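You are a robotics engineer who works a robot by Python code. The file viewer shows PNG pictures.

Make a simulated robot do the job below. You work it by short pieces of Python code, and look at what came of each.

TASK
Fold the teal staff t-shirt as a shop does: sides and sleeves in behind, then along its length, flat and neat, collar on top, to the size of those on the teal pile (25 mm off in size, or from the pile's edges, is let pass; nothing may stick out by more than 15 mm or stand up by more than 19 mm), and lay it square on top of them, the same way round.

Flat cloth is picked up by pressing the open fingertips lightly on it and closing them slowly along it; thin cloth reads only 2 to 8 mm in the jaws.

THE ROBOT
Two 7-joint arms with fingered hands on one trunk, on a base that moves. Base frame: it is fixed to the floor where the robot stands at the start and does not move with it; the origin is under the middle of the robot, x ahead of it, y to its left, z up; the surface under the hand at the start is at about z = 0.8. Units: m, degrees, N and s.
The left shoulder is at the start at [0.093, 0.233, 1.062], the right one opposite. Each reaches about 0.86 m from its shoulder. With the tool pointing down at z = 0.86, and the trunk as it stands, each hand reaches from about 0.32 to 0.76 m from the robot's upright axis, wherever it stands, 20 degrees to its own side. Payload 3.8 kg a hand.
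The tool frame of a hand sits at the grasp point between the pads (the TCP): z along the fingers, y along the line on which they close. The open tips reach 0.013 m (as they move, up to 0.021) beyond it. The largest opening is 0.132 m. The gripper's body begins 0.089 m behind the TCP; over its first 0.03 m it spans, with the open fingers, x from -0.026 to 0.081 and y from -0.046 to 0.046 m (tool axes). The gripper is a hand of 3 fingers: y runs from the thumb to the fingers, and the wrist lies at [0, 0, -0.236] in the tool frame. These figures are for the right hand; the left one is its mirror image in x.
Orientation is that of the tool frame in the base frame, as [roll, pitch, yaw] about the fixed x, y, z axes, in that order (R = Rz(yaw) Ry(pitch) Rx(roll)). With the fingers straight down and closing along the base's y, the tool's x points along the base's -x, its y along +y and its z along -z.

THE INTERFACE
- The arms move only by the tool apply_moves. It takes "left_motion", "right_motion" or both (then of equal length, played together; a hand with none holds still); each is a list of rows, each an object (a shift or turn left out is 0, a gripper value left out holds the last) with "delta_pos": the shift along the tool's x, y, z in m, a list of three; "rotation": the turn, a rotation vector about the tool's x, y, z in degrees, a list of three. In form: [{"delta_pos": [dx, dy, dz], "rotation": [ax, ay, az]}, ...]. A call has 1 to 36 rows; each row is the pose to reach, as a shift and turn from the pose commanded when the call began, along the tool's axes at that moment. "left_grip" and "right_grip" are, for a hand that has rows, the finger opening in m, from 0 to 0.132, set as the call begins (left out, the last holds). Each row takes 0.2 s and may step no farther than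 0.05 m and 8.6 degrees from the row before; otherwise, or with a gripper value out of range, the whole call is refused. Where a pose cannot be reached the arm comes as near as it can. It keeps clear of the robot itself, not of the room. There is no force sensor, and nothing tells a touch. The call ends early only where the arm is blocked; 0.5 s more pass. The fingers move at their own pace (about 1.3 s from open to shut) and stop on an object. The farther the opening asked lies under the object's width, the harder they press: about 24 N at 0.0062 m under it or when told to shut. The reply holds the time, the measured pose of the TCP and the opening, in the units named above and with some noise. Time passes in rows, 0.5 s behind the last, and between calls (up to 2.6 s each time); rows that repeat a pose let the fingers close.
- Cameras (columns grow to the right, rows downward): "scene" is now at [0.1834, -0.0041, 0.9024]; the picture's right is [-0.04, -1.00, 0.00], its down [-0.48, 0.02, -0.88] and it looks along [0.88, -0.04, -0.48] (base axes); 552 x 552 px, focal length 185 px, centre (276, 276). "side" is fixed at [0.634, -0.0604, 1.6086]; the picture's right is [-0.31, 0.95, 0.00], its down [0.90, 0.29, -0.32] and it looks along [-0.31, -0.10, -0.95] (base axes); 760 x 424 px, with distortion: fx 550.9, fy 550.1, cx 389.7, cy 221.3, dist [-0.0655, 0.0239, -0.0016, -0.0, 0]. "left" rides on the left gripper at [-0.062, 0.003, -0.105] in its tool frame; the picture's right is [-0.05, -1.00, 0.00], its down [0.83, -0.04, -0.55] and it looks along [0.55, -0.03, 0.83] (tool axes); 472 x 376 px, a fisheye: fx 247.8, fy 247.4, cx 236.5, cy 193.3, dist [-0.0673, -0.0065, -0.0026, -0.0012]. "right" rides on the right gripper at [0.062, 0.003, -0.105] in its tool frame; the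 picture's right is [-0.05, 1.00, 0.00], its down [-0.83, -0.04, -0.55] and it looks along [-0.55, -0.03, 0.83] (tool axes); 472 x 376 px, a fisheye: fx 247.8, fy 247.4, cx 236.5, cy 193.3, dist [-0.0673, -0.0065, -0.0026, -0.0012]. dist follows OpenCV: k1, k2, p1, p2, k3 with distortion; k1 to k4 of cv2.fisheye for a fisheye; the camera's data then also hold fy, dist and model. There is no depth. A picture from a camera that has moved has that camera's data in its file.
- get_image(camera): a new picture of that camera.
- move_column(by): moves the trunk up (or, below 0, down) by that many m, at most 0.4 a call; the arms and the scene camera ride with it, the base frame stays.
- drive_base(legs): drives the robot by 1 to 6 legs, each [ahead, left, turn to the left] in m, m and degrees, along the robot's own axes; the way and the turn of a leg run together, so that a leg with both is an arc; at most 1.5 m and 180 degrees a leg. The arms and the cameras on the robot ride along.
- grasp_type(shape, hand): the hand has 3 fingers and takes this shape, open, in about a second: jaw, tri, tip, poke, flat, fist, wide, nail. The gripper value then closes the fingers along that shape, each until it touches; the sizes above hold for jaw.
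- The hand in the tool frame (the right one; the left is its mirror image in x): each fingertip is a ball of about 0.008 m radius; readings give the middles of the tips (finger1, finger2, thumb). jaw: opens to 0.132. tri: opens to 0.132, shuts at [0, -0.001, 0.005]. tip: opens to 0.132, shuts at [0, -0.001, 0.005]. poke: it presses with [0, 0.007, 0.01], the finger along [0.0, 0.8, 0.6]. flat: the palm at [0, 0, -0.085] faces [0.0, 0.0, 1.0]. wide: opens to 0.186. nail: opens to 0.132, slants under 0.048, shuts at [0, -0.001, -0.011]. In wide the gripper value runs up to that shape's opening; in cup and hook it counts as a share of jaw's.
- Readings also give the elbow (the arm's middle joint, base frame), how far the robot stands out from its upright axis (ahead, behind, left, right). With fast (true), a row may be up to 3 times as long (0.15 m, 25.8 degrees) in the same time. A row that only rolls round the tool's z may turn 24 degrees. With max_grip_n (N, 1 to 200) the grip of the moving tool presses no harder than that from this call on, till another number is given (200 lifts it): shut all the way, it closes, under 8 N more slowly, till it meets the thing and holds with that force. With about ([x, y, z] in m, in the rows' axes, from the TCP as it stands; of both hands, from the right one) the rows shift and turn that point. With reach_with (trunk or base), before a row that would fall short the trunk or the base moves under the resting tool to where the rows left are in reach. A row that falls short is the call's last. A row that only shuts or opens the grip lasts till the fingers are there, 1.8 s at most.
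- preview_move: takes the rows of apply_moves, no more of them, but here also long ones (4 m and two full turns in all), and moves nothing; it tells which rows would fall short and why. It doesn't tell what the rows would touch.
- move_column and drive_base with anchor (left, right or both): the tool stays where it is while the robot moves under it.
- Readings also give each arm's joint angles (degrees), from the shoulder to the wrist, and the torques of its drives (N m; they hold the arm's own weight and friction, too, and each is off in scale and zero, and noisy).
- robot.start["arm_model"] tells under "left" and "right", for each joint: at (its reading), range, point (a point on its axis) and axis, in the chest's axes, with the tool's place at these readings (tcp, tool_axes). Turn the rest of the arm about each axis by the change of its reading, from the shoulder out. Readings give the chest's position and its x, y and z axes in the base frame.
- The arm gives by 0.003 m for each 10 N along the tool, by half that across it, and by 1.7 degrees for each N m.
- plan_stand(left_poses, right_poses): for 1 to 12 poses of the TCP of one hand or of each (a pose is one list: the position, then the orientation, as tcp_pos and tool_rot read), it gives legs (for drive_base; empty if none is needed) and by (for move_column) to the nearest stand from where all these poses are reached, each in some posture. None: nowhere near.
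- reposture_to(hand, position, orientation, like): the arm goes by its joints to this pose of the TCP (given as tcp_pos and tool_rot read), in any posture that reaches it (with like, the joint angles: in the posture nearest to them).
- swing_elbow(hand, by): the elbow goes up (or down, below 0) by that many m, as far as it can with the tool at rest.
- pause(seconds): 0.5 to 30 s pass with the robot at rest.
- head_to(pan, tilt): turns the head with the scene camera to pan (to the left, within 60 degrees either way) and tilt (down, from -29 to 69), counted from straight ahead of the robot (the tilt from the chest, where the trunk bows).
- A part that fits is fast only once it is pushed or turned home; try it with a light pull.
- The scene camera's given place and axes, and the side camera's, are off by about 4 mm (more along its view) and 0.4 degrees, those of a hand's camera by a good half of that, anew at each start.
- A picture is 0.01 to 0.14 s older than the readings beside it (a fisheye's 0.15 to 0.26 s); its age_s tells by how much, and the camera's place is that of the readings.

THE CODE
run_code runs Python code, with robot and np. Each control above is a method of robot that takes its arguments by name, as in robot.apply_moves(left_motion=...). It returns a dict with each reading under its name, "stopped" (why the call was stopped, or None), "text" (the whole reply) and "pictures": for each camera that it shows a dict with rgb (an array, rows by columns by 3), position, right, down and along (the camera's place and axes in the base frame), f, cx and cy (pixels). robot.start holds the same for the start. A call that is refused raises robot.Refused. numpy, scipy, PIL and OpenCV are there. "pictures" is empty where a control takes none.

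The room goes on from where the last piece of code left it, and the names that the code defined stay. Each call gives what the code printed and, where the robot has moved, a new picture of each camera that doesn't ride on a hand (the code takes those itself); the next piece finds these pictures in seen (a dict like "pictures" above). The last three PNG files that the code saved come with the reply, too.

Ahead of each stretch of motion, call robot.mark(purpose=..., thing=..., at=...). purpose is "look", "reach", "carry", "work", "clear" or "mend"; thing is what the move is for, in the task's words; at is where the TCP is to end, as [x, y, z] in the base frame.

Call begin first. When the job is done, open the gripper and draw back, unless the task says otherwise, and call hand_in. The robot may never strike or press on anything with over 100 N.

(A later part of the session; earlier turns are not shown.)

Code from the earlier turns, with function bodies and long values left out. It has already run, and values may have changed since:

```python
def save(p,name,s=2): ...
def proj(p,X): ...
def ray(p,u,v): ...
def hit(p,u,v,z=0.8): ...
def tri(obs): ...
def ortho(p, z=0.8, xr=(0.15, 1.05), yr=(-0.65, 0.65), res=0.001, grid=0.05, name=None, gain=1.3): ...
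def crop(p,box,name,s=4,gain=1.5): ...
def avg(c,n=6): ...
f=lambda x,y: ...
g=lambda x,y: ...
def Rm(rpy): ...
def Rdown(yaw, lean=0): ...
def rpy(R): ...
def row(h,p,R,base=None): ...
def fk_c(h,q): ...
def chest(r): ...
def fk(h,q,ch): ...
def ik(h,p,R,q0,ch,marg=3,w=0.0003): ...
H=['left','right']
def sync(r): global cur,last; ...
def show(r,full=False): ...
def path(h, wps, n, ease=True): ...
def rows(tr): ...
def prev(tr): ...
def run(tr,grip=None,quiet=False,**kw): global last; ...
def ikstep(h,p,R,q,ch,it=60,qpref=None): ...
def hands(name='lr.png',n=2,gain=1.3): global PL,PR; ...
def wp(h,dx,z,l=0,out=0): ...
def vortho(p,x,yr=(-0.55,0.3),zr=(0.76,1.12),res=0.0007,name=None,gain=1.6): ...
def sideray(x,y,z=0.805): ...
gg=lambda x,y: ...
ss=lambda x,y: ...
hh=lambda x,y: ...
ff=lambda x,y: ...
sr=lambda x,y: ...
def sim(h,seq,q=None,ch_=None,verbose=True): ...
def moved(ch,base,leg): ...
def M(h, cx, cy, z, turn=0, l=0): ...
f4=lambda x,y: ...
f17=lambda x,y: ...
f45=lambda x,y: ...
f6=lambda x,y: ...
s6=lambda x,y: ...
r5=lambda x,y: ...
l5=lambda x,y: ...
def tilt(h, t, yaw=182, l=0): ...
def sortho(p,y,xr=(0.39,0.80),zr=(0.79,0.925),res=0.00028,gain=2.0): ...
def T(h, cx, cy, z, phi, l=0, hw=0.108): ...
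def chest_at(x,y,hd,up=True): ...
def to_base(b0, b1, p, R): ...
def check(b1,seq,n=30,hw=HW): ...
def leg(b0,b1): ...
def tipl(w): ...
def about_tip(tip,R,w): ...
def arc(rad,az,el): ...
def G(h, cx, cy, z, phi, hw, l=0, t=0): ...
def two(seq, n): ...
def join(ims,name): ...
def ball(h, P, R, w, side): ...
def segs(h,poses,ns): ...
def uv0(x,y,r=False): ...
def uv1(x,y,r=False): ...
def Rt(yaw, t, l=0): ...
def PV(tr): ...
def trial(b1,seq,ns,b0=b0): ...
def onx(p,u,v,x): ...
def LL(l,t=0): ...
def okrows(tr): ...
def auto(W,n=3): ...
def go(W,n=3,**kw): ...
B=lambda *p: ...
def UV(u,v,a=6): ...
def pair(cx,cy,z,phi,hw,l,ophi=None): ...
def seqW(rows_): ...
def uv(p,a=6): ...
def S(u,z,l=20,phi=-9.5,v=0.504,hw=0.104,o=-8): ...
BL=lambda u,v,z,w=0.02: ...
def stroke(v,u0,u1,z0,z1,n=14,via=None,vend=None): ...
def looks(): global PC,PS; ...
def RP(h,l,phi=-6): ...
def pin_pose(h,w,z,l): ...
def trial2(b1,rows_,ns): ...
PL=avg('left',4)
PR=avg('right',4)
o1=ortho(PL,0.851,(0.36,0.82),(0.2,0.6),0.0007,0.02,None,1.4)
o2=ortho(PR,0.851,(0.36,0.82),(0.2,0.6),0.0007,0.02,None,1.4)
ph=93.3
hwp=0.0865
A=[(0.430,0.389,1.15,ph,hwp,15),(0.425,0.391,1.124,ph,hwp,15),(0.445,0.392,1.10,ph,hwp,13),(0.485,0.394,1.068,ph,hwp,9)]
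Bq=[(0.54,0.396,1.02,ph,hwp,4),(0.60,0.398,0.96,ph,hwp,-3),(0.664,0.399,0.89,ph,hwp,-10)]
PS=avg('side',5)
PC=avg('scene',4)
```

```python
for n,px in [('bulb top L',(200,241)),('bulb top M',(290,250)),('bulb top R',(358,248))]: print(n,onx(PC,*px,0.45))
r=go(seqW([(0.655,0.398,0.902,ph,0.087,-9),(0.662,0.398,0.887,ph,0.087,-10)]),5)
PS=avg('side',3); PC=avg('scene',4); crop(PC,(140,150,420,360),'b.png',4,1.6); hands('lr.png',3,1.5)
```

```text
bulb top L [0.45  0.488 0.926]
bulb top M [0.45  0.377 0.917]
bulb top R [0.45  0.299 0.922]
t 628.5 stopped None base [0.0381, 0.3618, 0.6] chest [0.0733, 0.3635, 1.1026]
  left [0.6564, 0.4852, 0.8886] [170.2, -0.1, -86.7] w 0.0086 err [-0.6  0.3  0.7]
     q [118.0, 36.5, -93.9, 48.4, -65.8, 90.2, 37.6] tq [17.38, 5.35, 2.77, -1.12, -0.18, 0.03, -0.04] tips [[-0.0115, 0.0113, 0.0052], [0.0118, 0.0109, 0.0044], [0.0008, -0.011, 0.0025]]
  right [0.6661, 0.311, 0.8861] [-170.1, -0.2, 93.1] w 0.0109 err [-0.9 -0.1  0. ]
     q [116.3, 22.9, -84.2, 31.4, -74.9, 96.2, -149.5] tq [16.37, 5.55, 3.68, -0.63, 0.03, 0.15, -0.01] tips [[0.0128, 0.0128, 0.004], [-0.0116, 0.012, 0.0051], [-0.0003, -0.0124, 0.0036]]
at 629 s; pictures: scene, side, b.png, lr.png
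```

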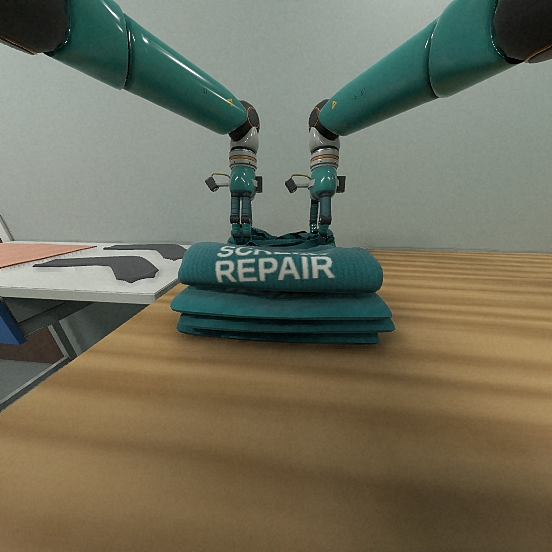

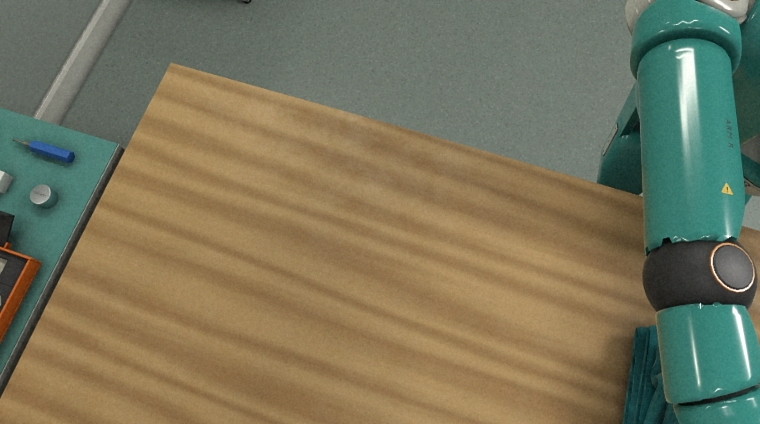

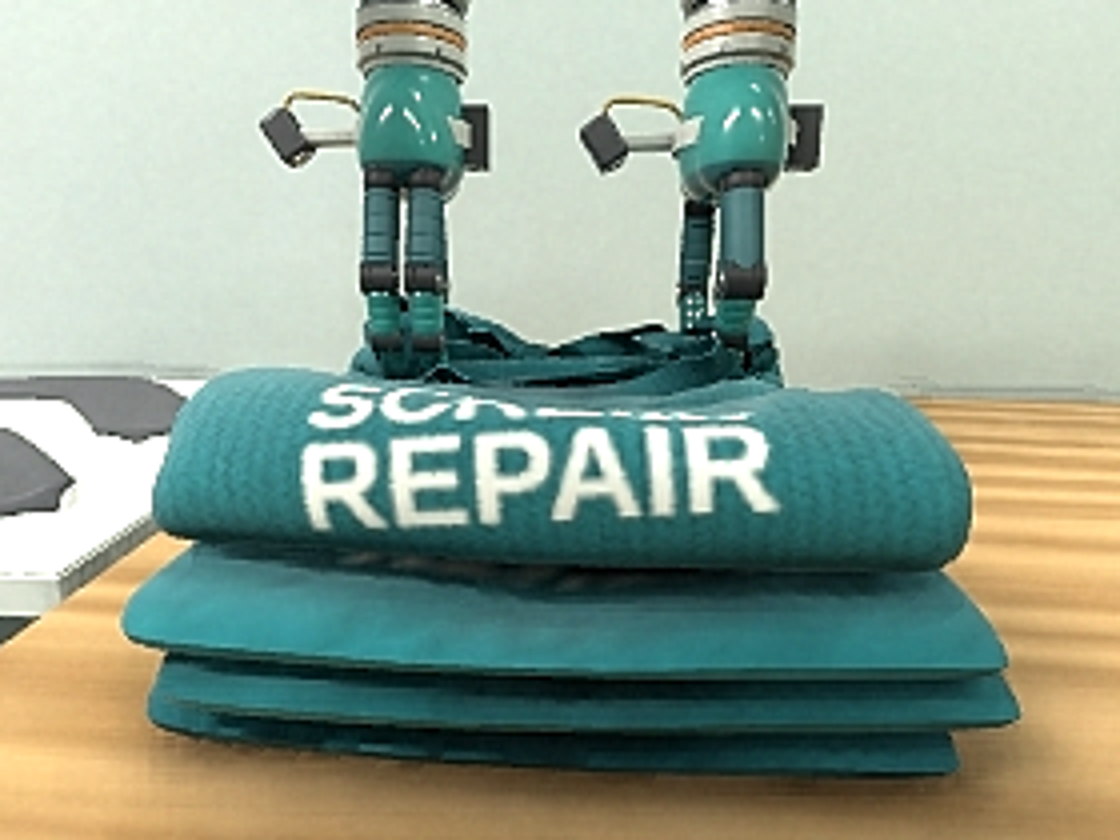

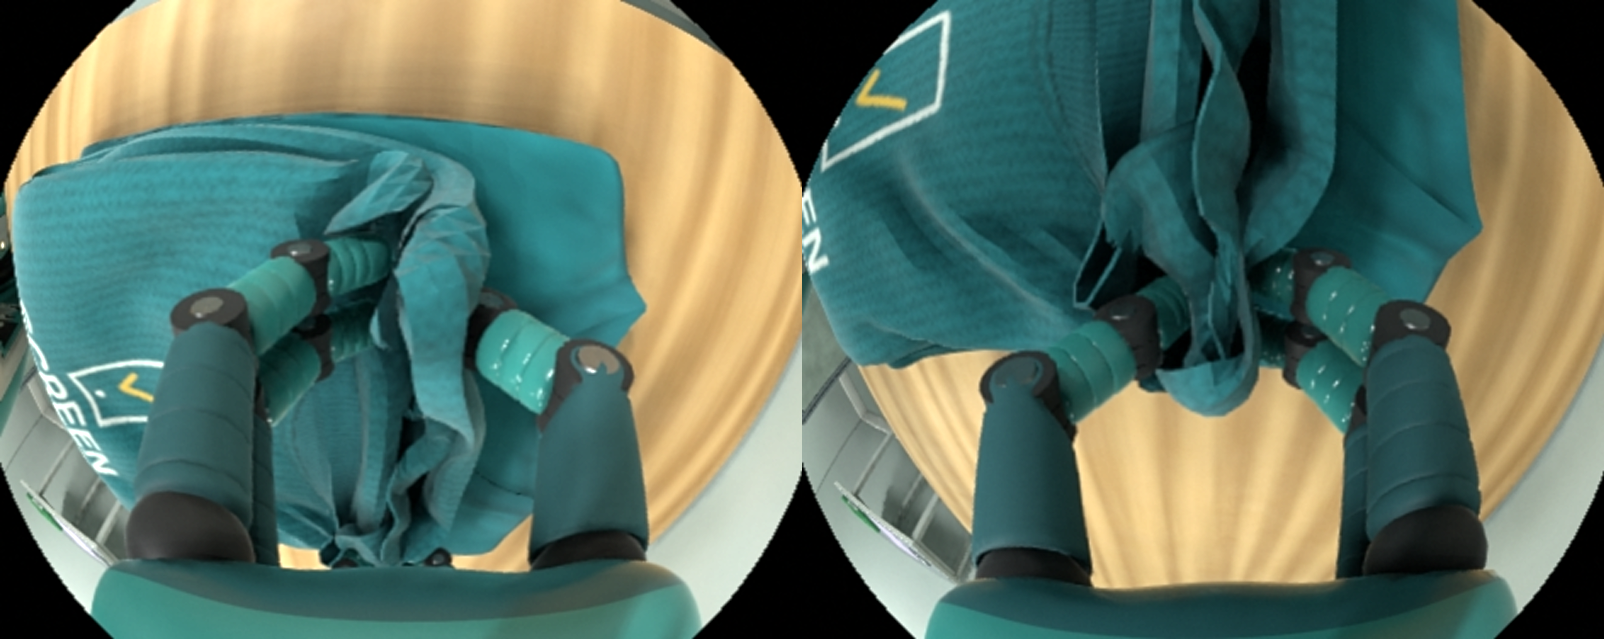

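```python
robot.mark(purpose='clear',thing='teal staff t-shirt: let go on the pile',at=[0.675,0.399,0.94])
W=seqW([(0.685,0.399,0.888,ph,0.087,-3)]); tr={h:path(h,W[h],3,ease=False) for h in H}; print(PV(tr))
r=run(tr,grip=0.06,quiet=True)
r=go(seqW([(0.685,0.399,0.915,ph,0.087,0),(0.68,0.399,0.945,ph,0.087,2)]),5)
PC=avg('scene',4); crop(PC,(140,150,420,360),'b.png',4,1.6); hands('lr.png',3,1.5)
```

```text
OK
t 632.1 stopped None base [0.0381, 0.3618, 0.6] chest [0.0737, 0.3637, 1.1025]
  left [0.6751, 0.4862, 0.9462] [-178.2, 0.0, -86.6] w 0.0595 err [0.1 0.3 0.3]
     q [124.3, 43.3, -93.8, 60.6, -70.9, 84.5, 44.6] tq [18.12, 4.96, 3.99, -1.66, -0.02, 0.21, -0.1] tips [[-0.0112, 0.0379, 0.0055], [0.0122, 0.038, 0.0053], [0.0005, -0.0396, 0.0041]]
  right [0.6852, 0.3122, 0.9444] [178.1, -0.1, 93.3] w 0.0603 err [0.2 0.1 0.3]
     q [121.2, 32.4, -83.8, 49.2, -78.5, 89.7, -140.1] tq [16.19, 4.7, 5.93, -1.32, 0.05, 0.15, -0.09] tips [[0.0122, 0.0382, 0.0056], [-0.0117, 0.0382, 0.0045], [0.0, -0.0399, 0.0041]]
at 632 s; pictures: scene, side, b.png, lr.png
```

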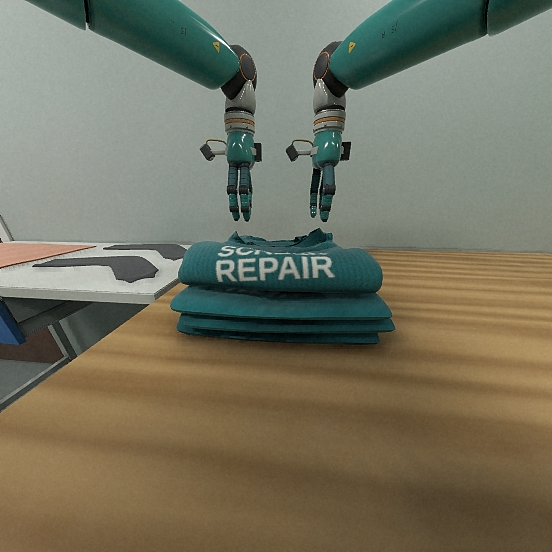

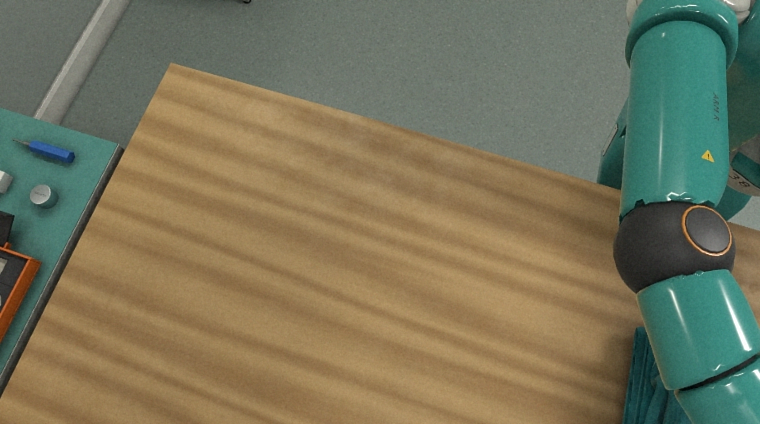

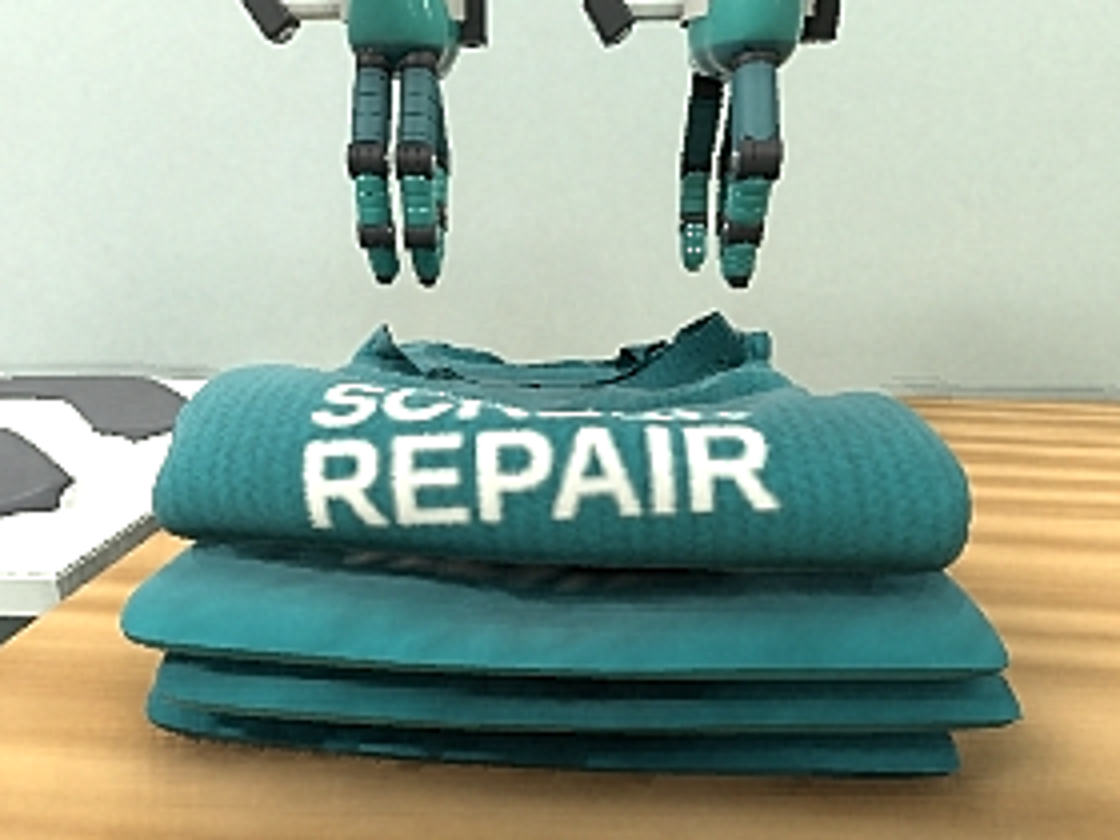

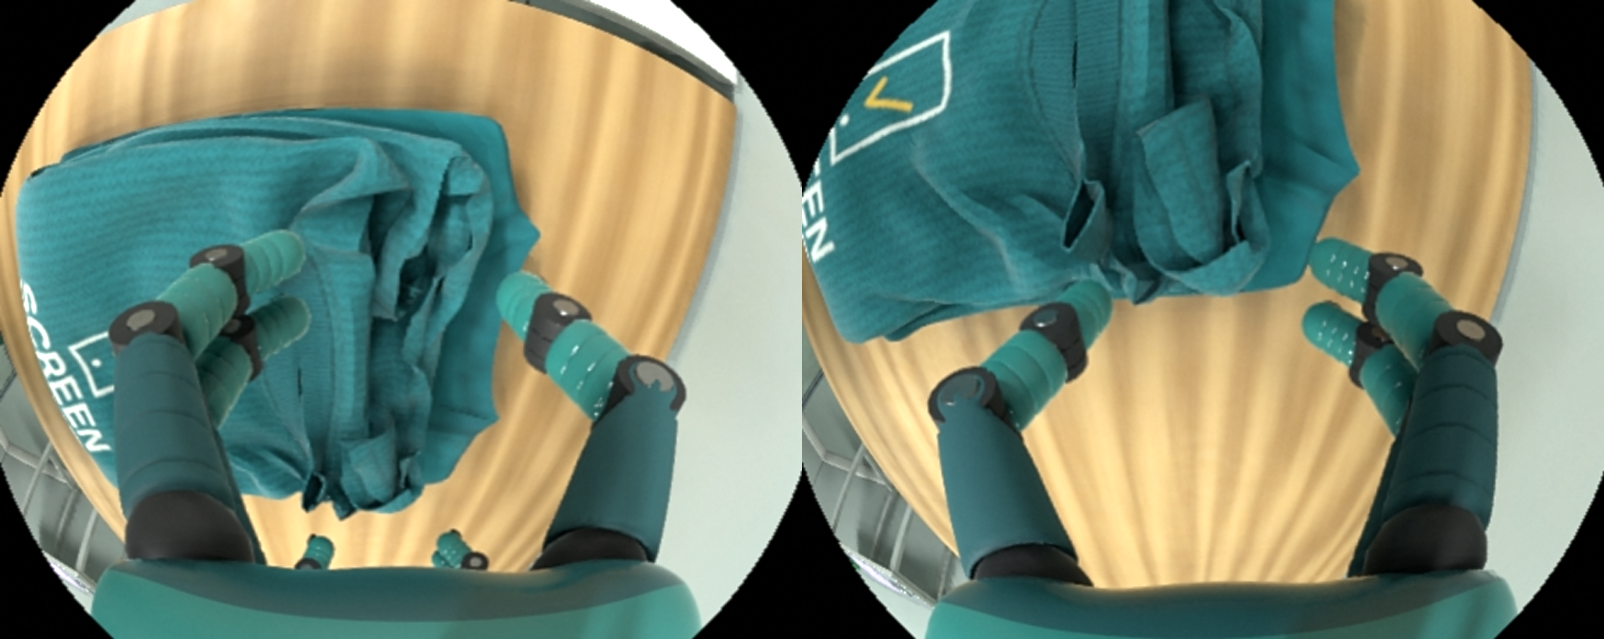

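```python
PL=avg('left',6); PR=avg('right',6)
o1=ortho(PL,0.88,(0.56,0.78),(0.24,0.56),0.0004,0.02,None,1.6); o2=ortho(PR,0.88,(0.56,0.78),(0.24,0.46),0.0004,0.02,None,1.6); join([o1,o2],'o.png')
crop(PL,(160,60,330,310),'a.png',4.5,1.7); crop(PR,(130,0,340,190),'b.png',5,1.7)
print(PL['position'],PR['position'])
```

```text
[0.664 0.547 1.05 ] [0.681 0.375 1.048]
at 632 s; pictures: o.png, a.png, b.png
```

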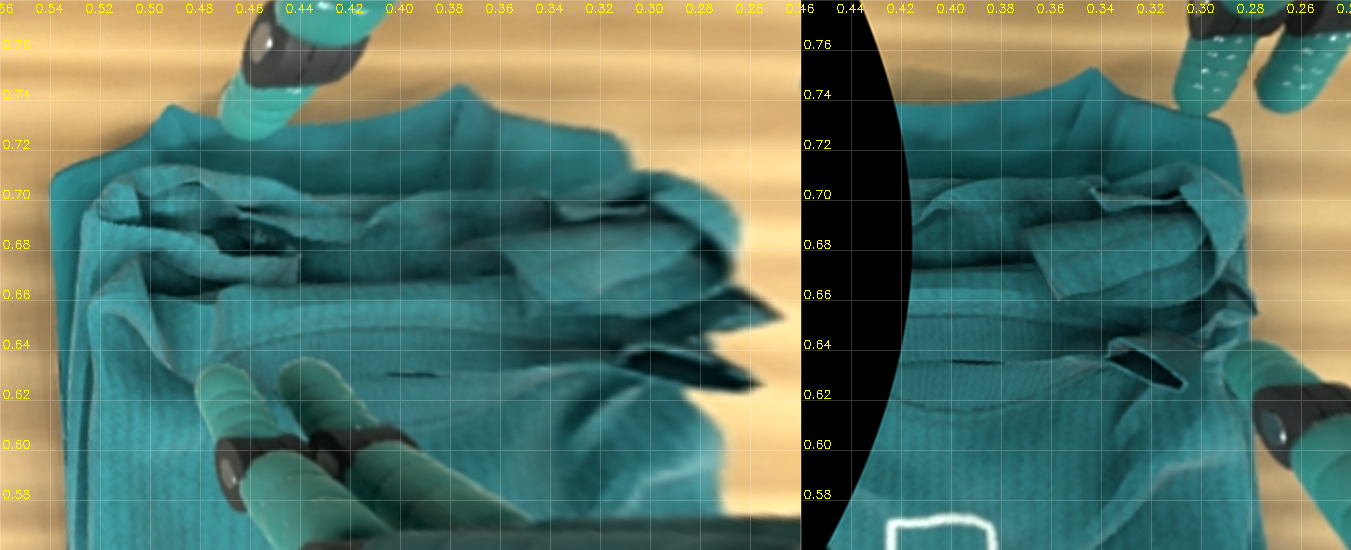

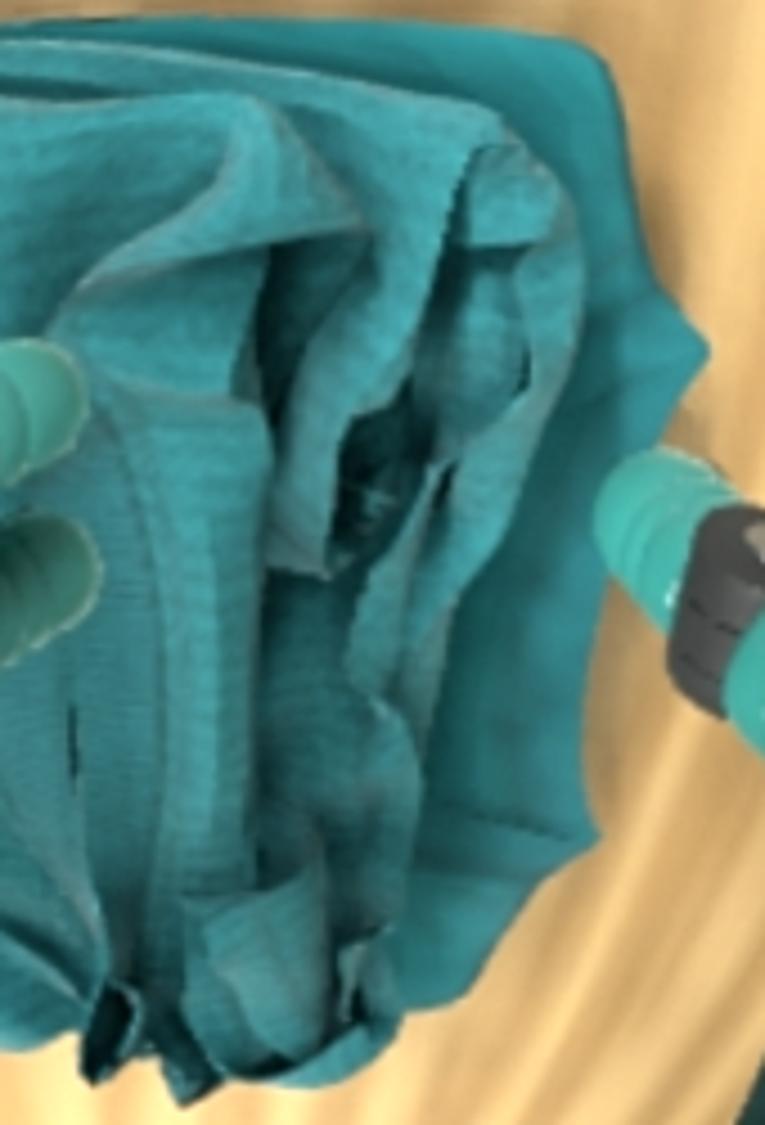

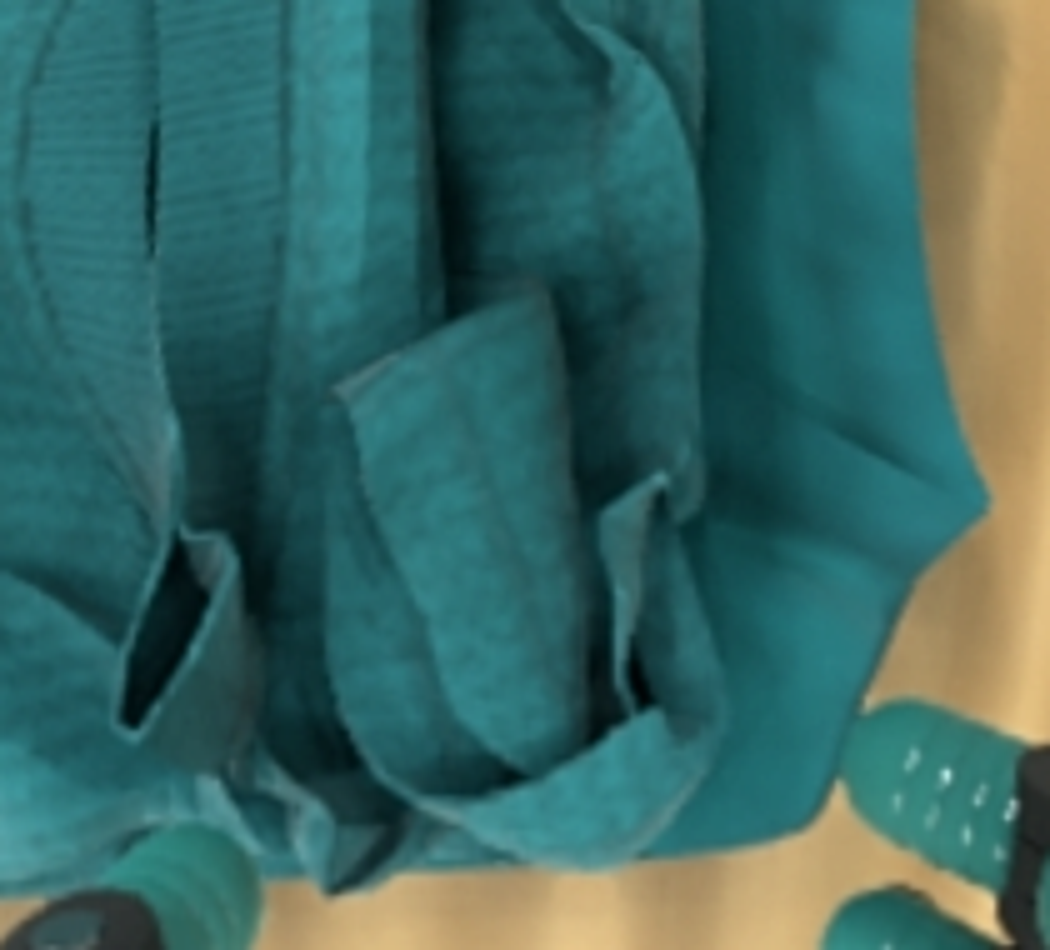

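```python
PC=avg('scene',6)
crop(PL,(0,80,160,300),'a.png',5,1.6); crop(PR,(0,0,160,215),'b.png',5,1.6); crop(PC,(165,220,400,330),'c.png',6,1.5)
print('pile neck R',tri([(PL,292.9,246.2),(PR,327.6,100)]))
print('flap corner',tri([(PL,201.1,259.3),(PR,197.4,78)]))
print('neck pt R',tri([(PL,160+90/4.5,60+1085/4.5),(PR,130+130/5,740/5)]))
print('band slit',tri([(PL,160+73/4.5,60+740/4.5),(PR,130+152/5,185/5)]))
```

```text
pile neck R (array([0.767, 0.337, 0.842]), [0.002, 0.002])
flap corner (array([0.658, 0.357, 0.886]), [0.0032, 0.0032])
neck pt R (array([0.636, 0.32 , 0.917]), [0.0019, 0.0019])
band slit (array([0.632, 0.39 , 0.873]), [0.0022, 0.0022])
at 632 s; pictures: a.png, b.png, c.png
```

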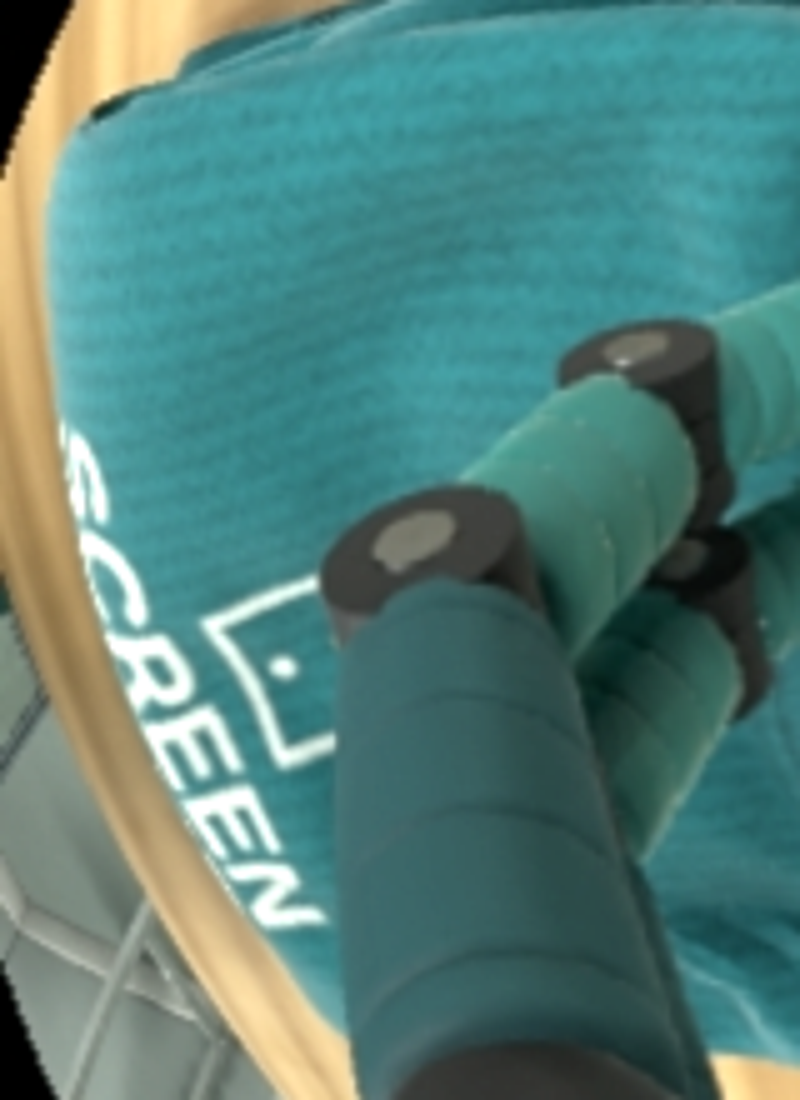

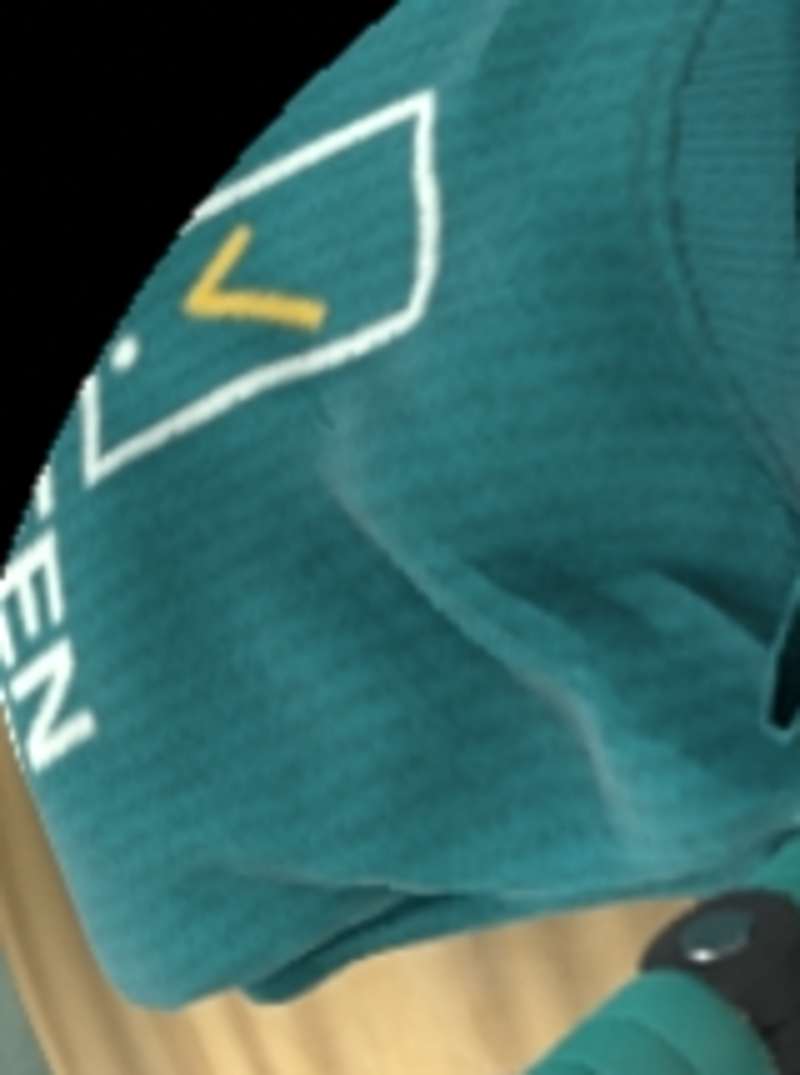

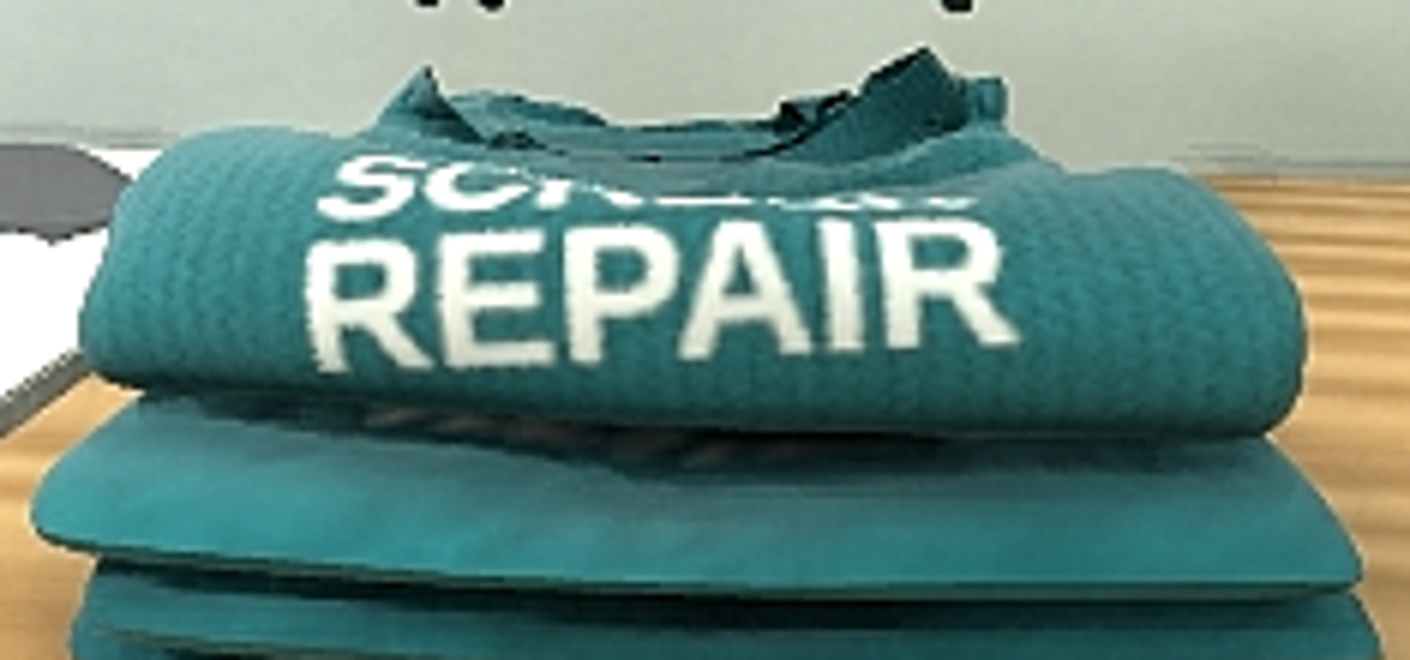

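```python
print('dot',tri([(PL,57.4,213.6),(PR,25,70.8)]))
print('N top R',tri([(PL,65,263.4),(PR,18.6,146)]))
print('N bot R',tri([(PL,52.5,266),(PR,8,153.5),(PC,165+972/6,220+205/6)]))
print('logo bot R',tri([(PL,56,233.5),(PR,18.4,96.5)]))
print('S bottom',tri([(PL,14,175),(PC,165+335/6,220+215/6)]))
print('logo top',hit(PR,86,19,0.875),hit(PR,84,63,0.875))
for px in [(140,395),(700,432),(1265,432)]:
    print(hit(PC,165+px[0]/6,220+px[1]/6,0.853),onx(PC,165+px[0]/6,220+px[1]/6,0.44))
```

```text
dot (array([0.5  , 0.402, 0.892]), [0.0014, 0.0014])
N top R (array([0.487, 0.333, 0.904]), [0.0016, 0.0016])
N bot R (array([0.467, 0.33 , 0.91 ]), [0.0034, 0.0029, 0.0007])
logo bot R (array([0.493, 0.379, 0.899]), [0.0025, 0.0025])
S bottom (array([0.455, 0.46 , 0.907]), [0.0053, 0.0053])
logo top [0.569 0.425 0.875] [0.568 0.384 0.875]
[0.473 0.529 0.853] [0.44  0.508 0.869]
[0.466 0.387 0.853] [0.44  0.386 0.866]
[0.478 0.255 0.853] [0.44  0.274 0.872]
at 632 s; pictures: none, as the robot has not moved
```

```python
for xx in (0.43,0.445):
    print(xx,[ (n,round(float(onx(PC,*px,xx)[2]),3)) for n,px in [('stitch',(305,28)),('logo top',(295,89)),('logo bot',(290,193)),('SCREEN top',(292,204)),('REPAIR top',(295,230)),('REPAIR bot',(295,251)),('bottom',(305,262))]])
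    print('  text width',onx(PC,232,212,xx)[1]-onx(PC,359,208,xx)[1],'logo w',onx(PC,270,90,xx)[1]-onx(PC,321,90,xx)[1])
PS=avg('side',6); crop(PS,(600,310,700,424),'a.png',8,2.0)
```

```text
0.43 [('stitch', 1.09), ('logo top', 1.056), ('logo bot', 0.979), ('SCREEN top', 0.969), ('REPAIR top', 0.944), ('REPAIR bot', 0.922), ('bottom', 0.909)]
  text width 0.12624534464428738 logo w 0.04139386902747688
0.445 [('stitch', 1.099), ('logo top', 1.063), ('logo bot', 0.979), ('SCREEN top', 0.969), ('REPAIR top', 0.942), ('REPAIR bot', 0.918), ('bottom', 0.905)]
  text width 0.1358579343380149 logo w 0.04454568646611723
at 632 s; pictures: a.png
```

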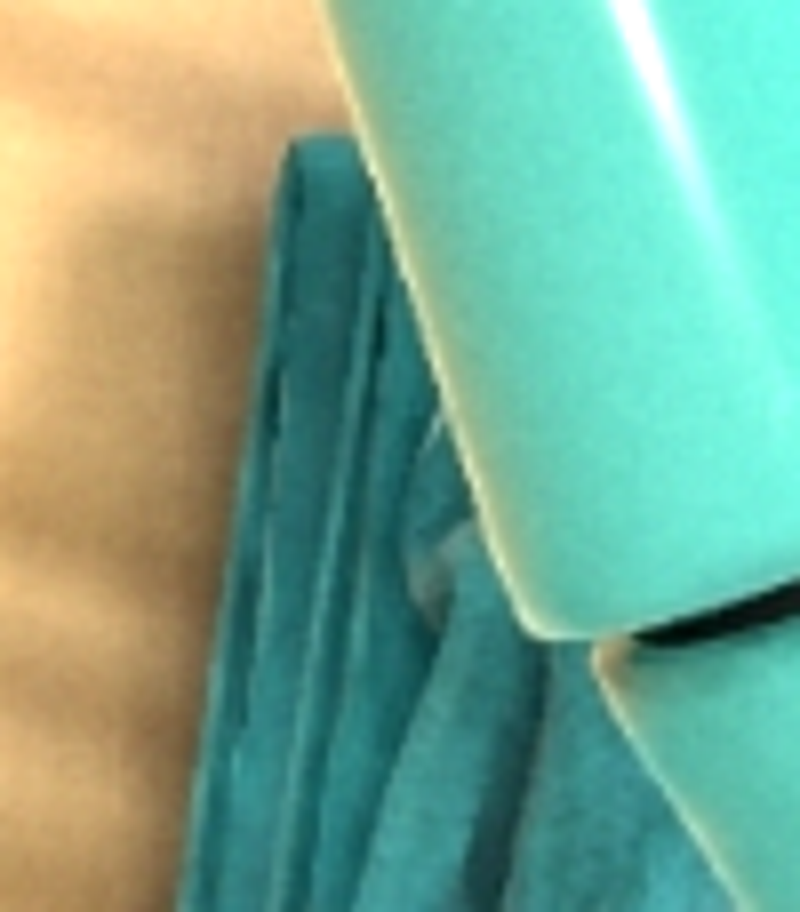

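```python
robot.mark(purpose='mend',thing='teal staff t-shirt: draw the pleat out at the fold',at=[0.45,0.39,0.885])
for l in (30,35,40):
    W=seqW([(0.58,0.395,0.975,ph,0.09,l*0.4),(0.46,0.391,0.965,ph,0.095,l),(0.45,0.391,0.885,ph,0.095,l),(0.385,0.388,0.89,ph,0.095,l)])
    print(l,PV(auto(W,12)))
r=go(seqW([(0.58,0.395,0.975,ph,0.09,14),(0.45,0.391,0.96,ph,0.095,33)]),9,grip=0.055)
PS=avg('side',8); crop(PS,(600,300,760,424),'a.png',7,2.0); hands('lr.png',3,1.5)
```

```text
30 left hand would fall short: row 10, 11, 12 (row 10: joint 1, 3, 4 at its end (1 is at the shoulder); short by 0.024 m and 0.0 degrees; the last pose is in reach with the trunk moved by -0.2 m; with reach_with the robot looks for a place from which the rows are in reach) | right hand would fall short: row 11, 12 (row 11: joint 1, 4 at its end (1 is at the shoulder); short by 0.011 m and 1.0 degrees
35 left hand would fall short: row 7, 8, 9, 10, 11, 12 (row 7: joint 4 at its end (1 is at the shoulder); short by 0.006 m and 1.0 degrees; the last pose is in reach with the trunk moved by -0.2 m; with reach_with the robot looks for a place from which the rows are in reach) | right hand would fall short: row 10, 11, 12 (row 10: joint 4 at its end (1 is at the shoulder); short by 0.007 m and 0.0 degr
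40 left hand would fall short: row 7, 8, 9, 10, 11, 12 (row 7: joint 4 at its end (1 is at the shoulder); short by 0.017 m and 3.0 degrees; the last pose is in reach with the trunk moved by -0.25 m; with reach_with the robot looks for a place from which the rows are in reach) | right hand would fall short: row 10, 11, 12 (row 10: joint 1, 4 at its end (1 is at the shoulder); short by 0.019 m and 0.0 
NOT RUN: left hand would fall short: row 9 (row 9: joint 1, 4 at its end (1 is at the shoulder); short by 0.008 m and 1.0 degrees; the last pose is in reach with the trunk moved by -0.05 m; with reach_with the robot looks for a place from which the rows are in reach)
at 632 s; pictures: scene, side, a.png, lr.png
```

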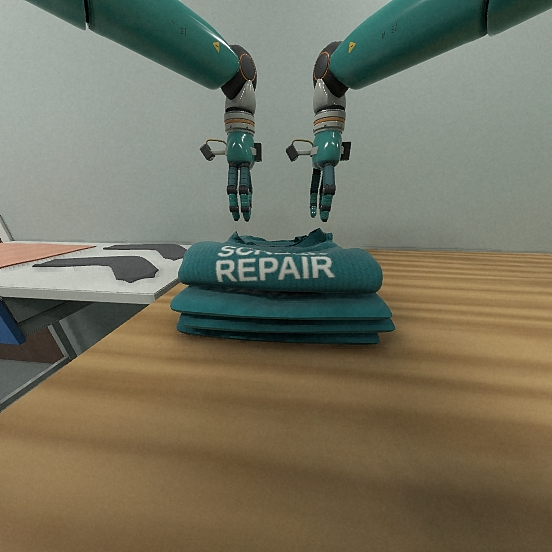

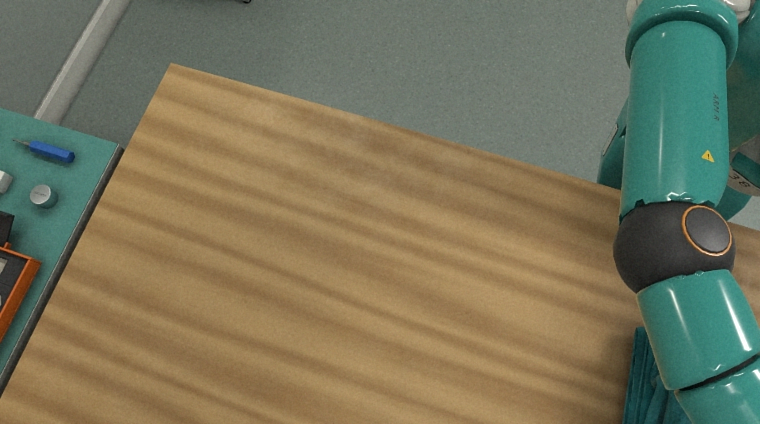

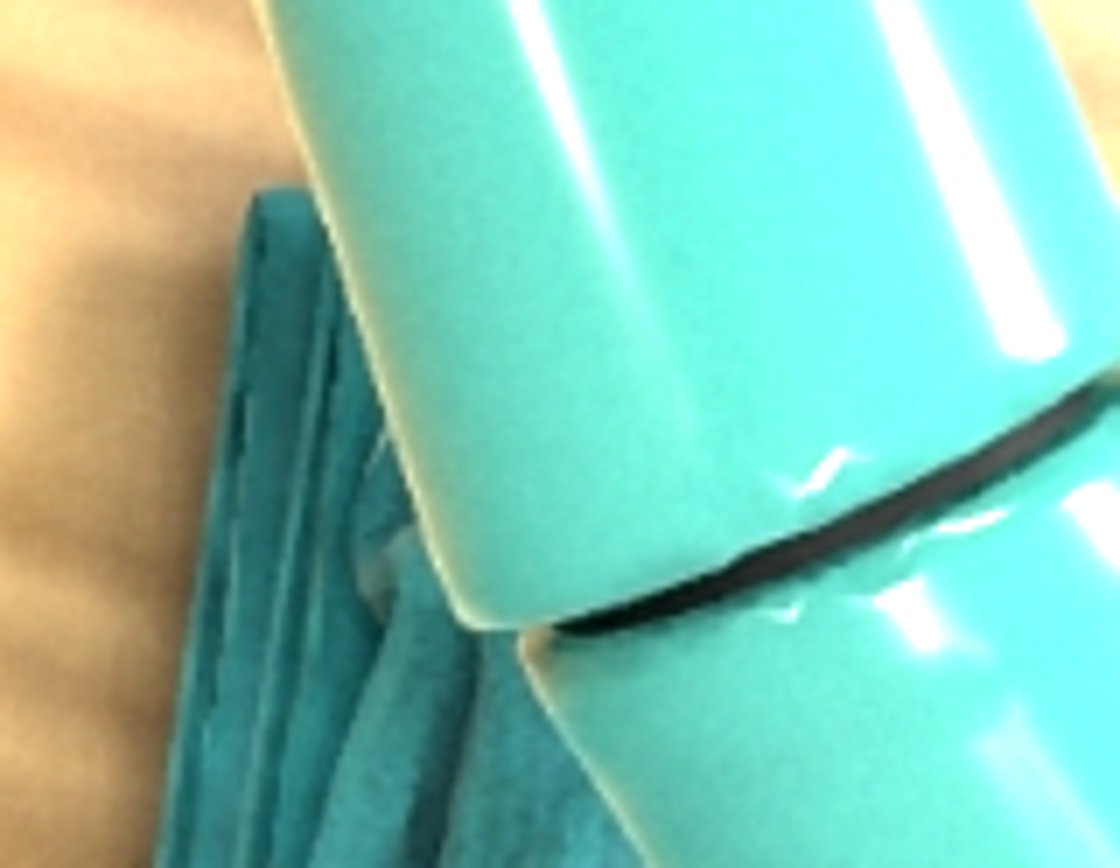

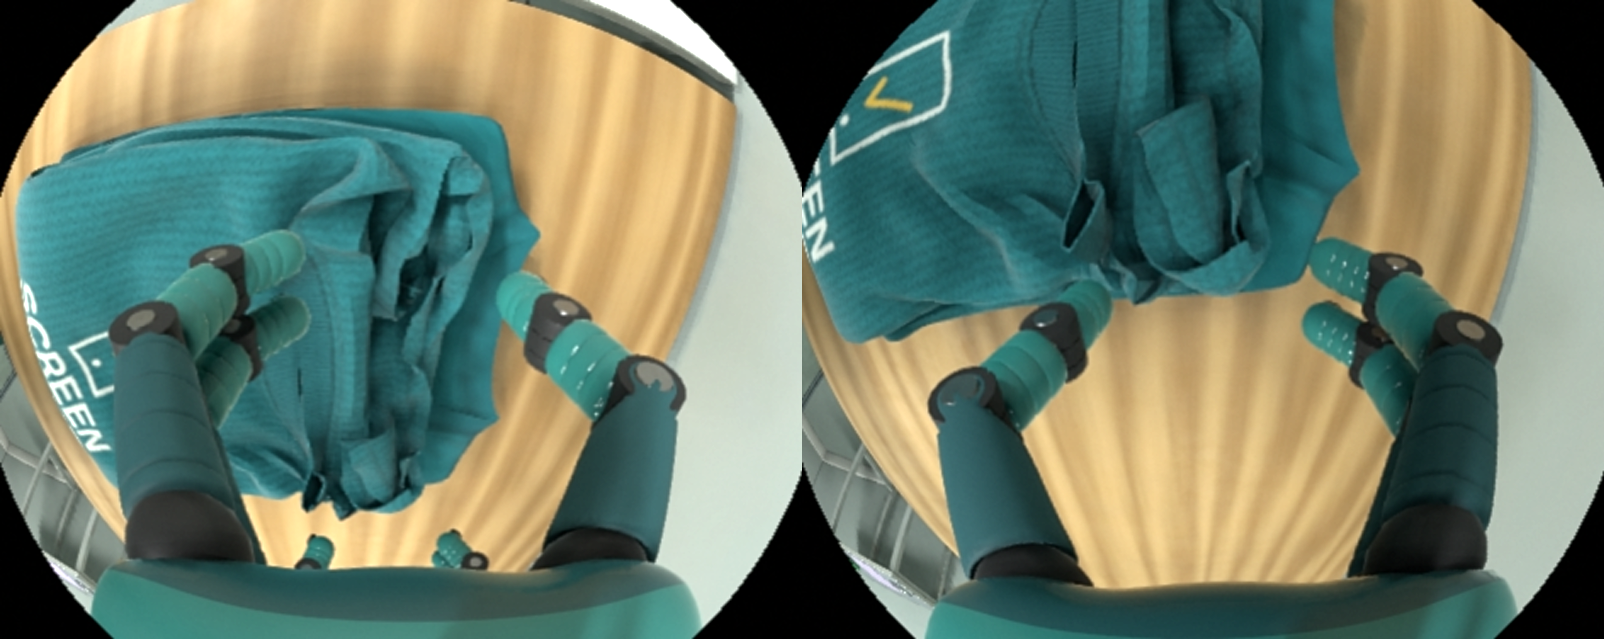

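```python
for l,l2 in ((28,14),(26,12),(24,10)):
    W=seqW([(0.58,0.395,0.975,ph,0.09,l*0.4),(0.46,0.391,0.96,ph,0.095,l),(0.45,0.391,0.885,ph,0.095,l),(0.385,0.388,0.89,ph,0.095,l2)])
    print(l,PV(auto(W,12)))
r=go(seqW([(0.58,0.395,0.975,ph,0.09,12),(0.455,0.391,0.96,ph,0.095,25)]),9,grip=0.055)
PS=avg('side',8); crop(PS,(600,300,760,424),'a.png',7,2.0); hands('lr.png',3,1.5)
```

```text
28 left hand would fall short: row 11, 12 (row 11: joint 1, 3, 4 at its end (1 is at the shoulder); short by 0.019 m and 4.0 degrees; the last pose is in reach with the trunk moved by 0.05 m; with reach_with the robot looks for a place from which the rows are in reach)
26 OK
24 OK
t 634.5 stopped None base [0.0381, 0.3618, 0.6] chest [0.074, 0.3636, 1.1016]
  left [0.4488, 0.4856, 0.9606] [-154.9, 0.0, -86.4] w 0.0553 err [-0.7 -0.2 -0.3]
     q [139.9, 66.6, -98.2, 140.5, -96.5, 74.8, 107.2] tq [11.06, 1.48, 4.15, -1.1, -0.33, 0.35, -0.04] tips [[-0.0117, 0.0353, 0.0054], [0.011, 0.0349, 0.0049], [-0.0007, -0.0379, 0.0047]]
  right [0.4604, 0.2955, 0.9589] [154.8, -0.3, 93.3] w 0.0553 err [-0.1 -0.7 -0.2]
     q [128.6, 59.0, -84.8, 135.2, -98.8, 81.7, -76.4] tq [10.88, 3.05, 7.45, -1.59, -0.25, 0.26, -0.08] tips [[0.0121, 0.035, 0.0043], [-0.0115, 0.0362, 0.0047], [-0.0005, -0.0379, 0.0035]]
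at 634 s; pictures: scene, side, a.png, lr.png
```

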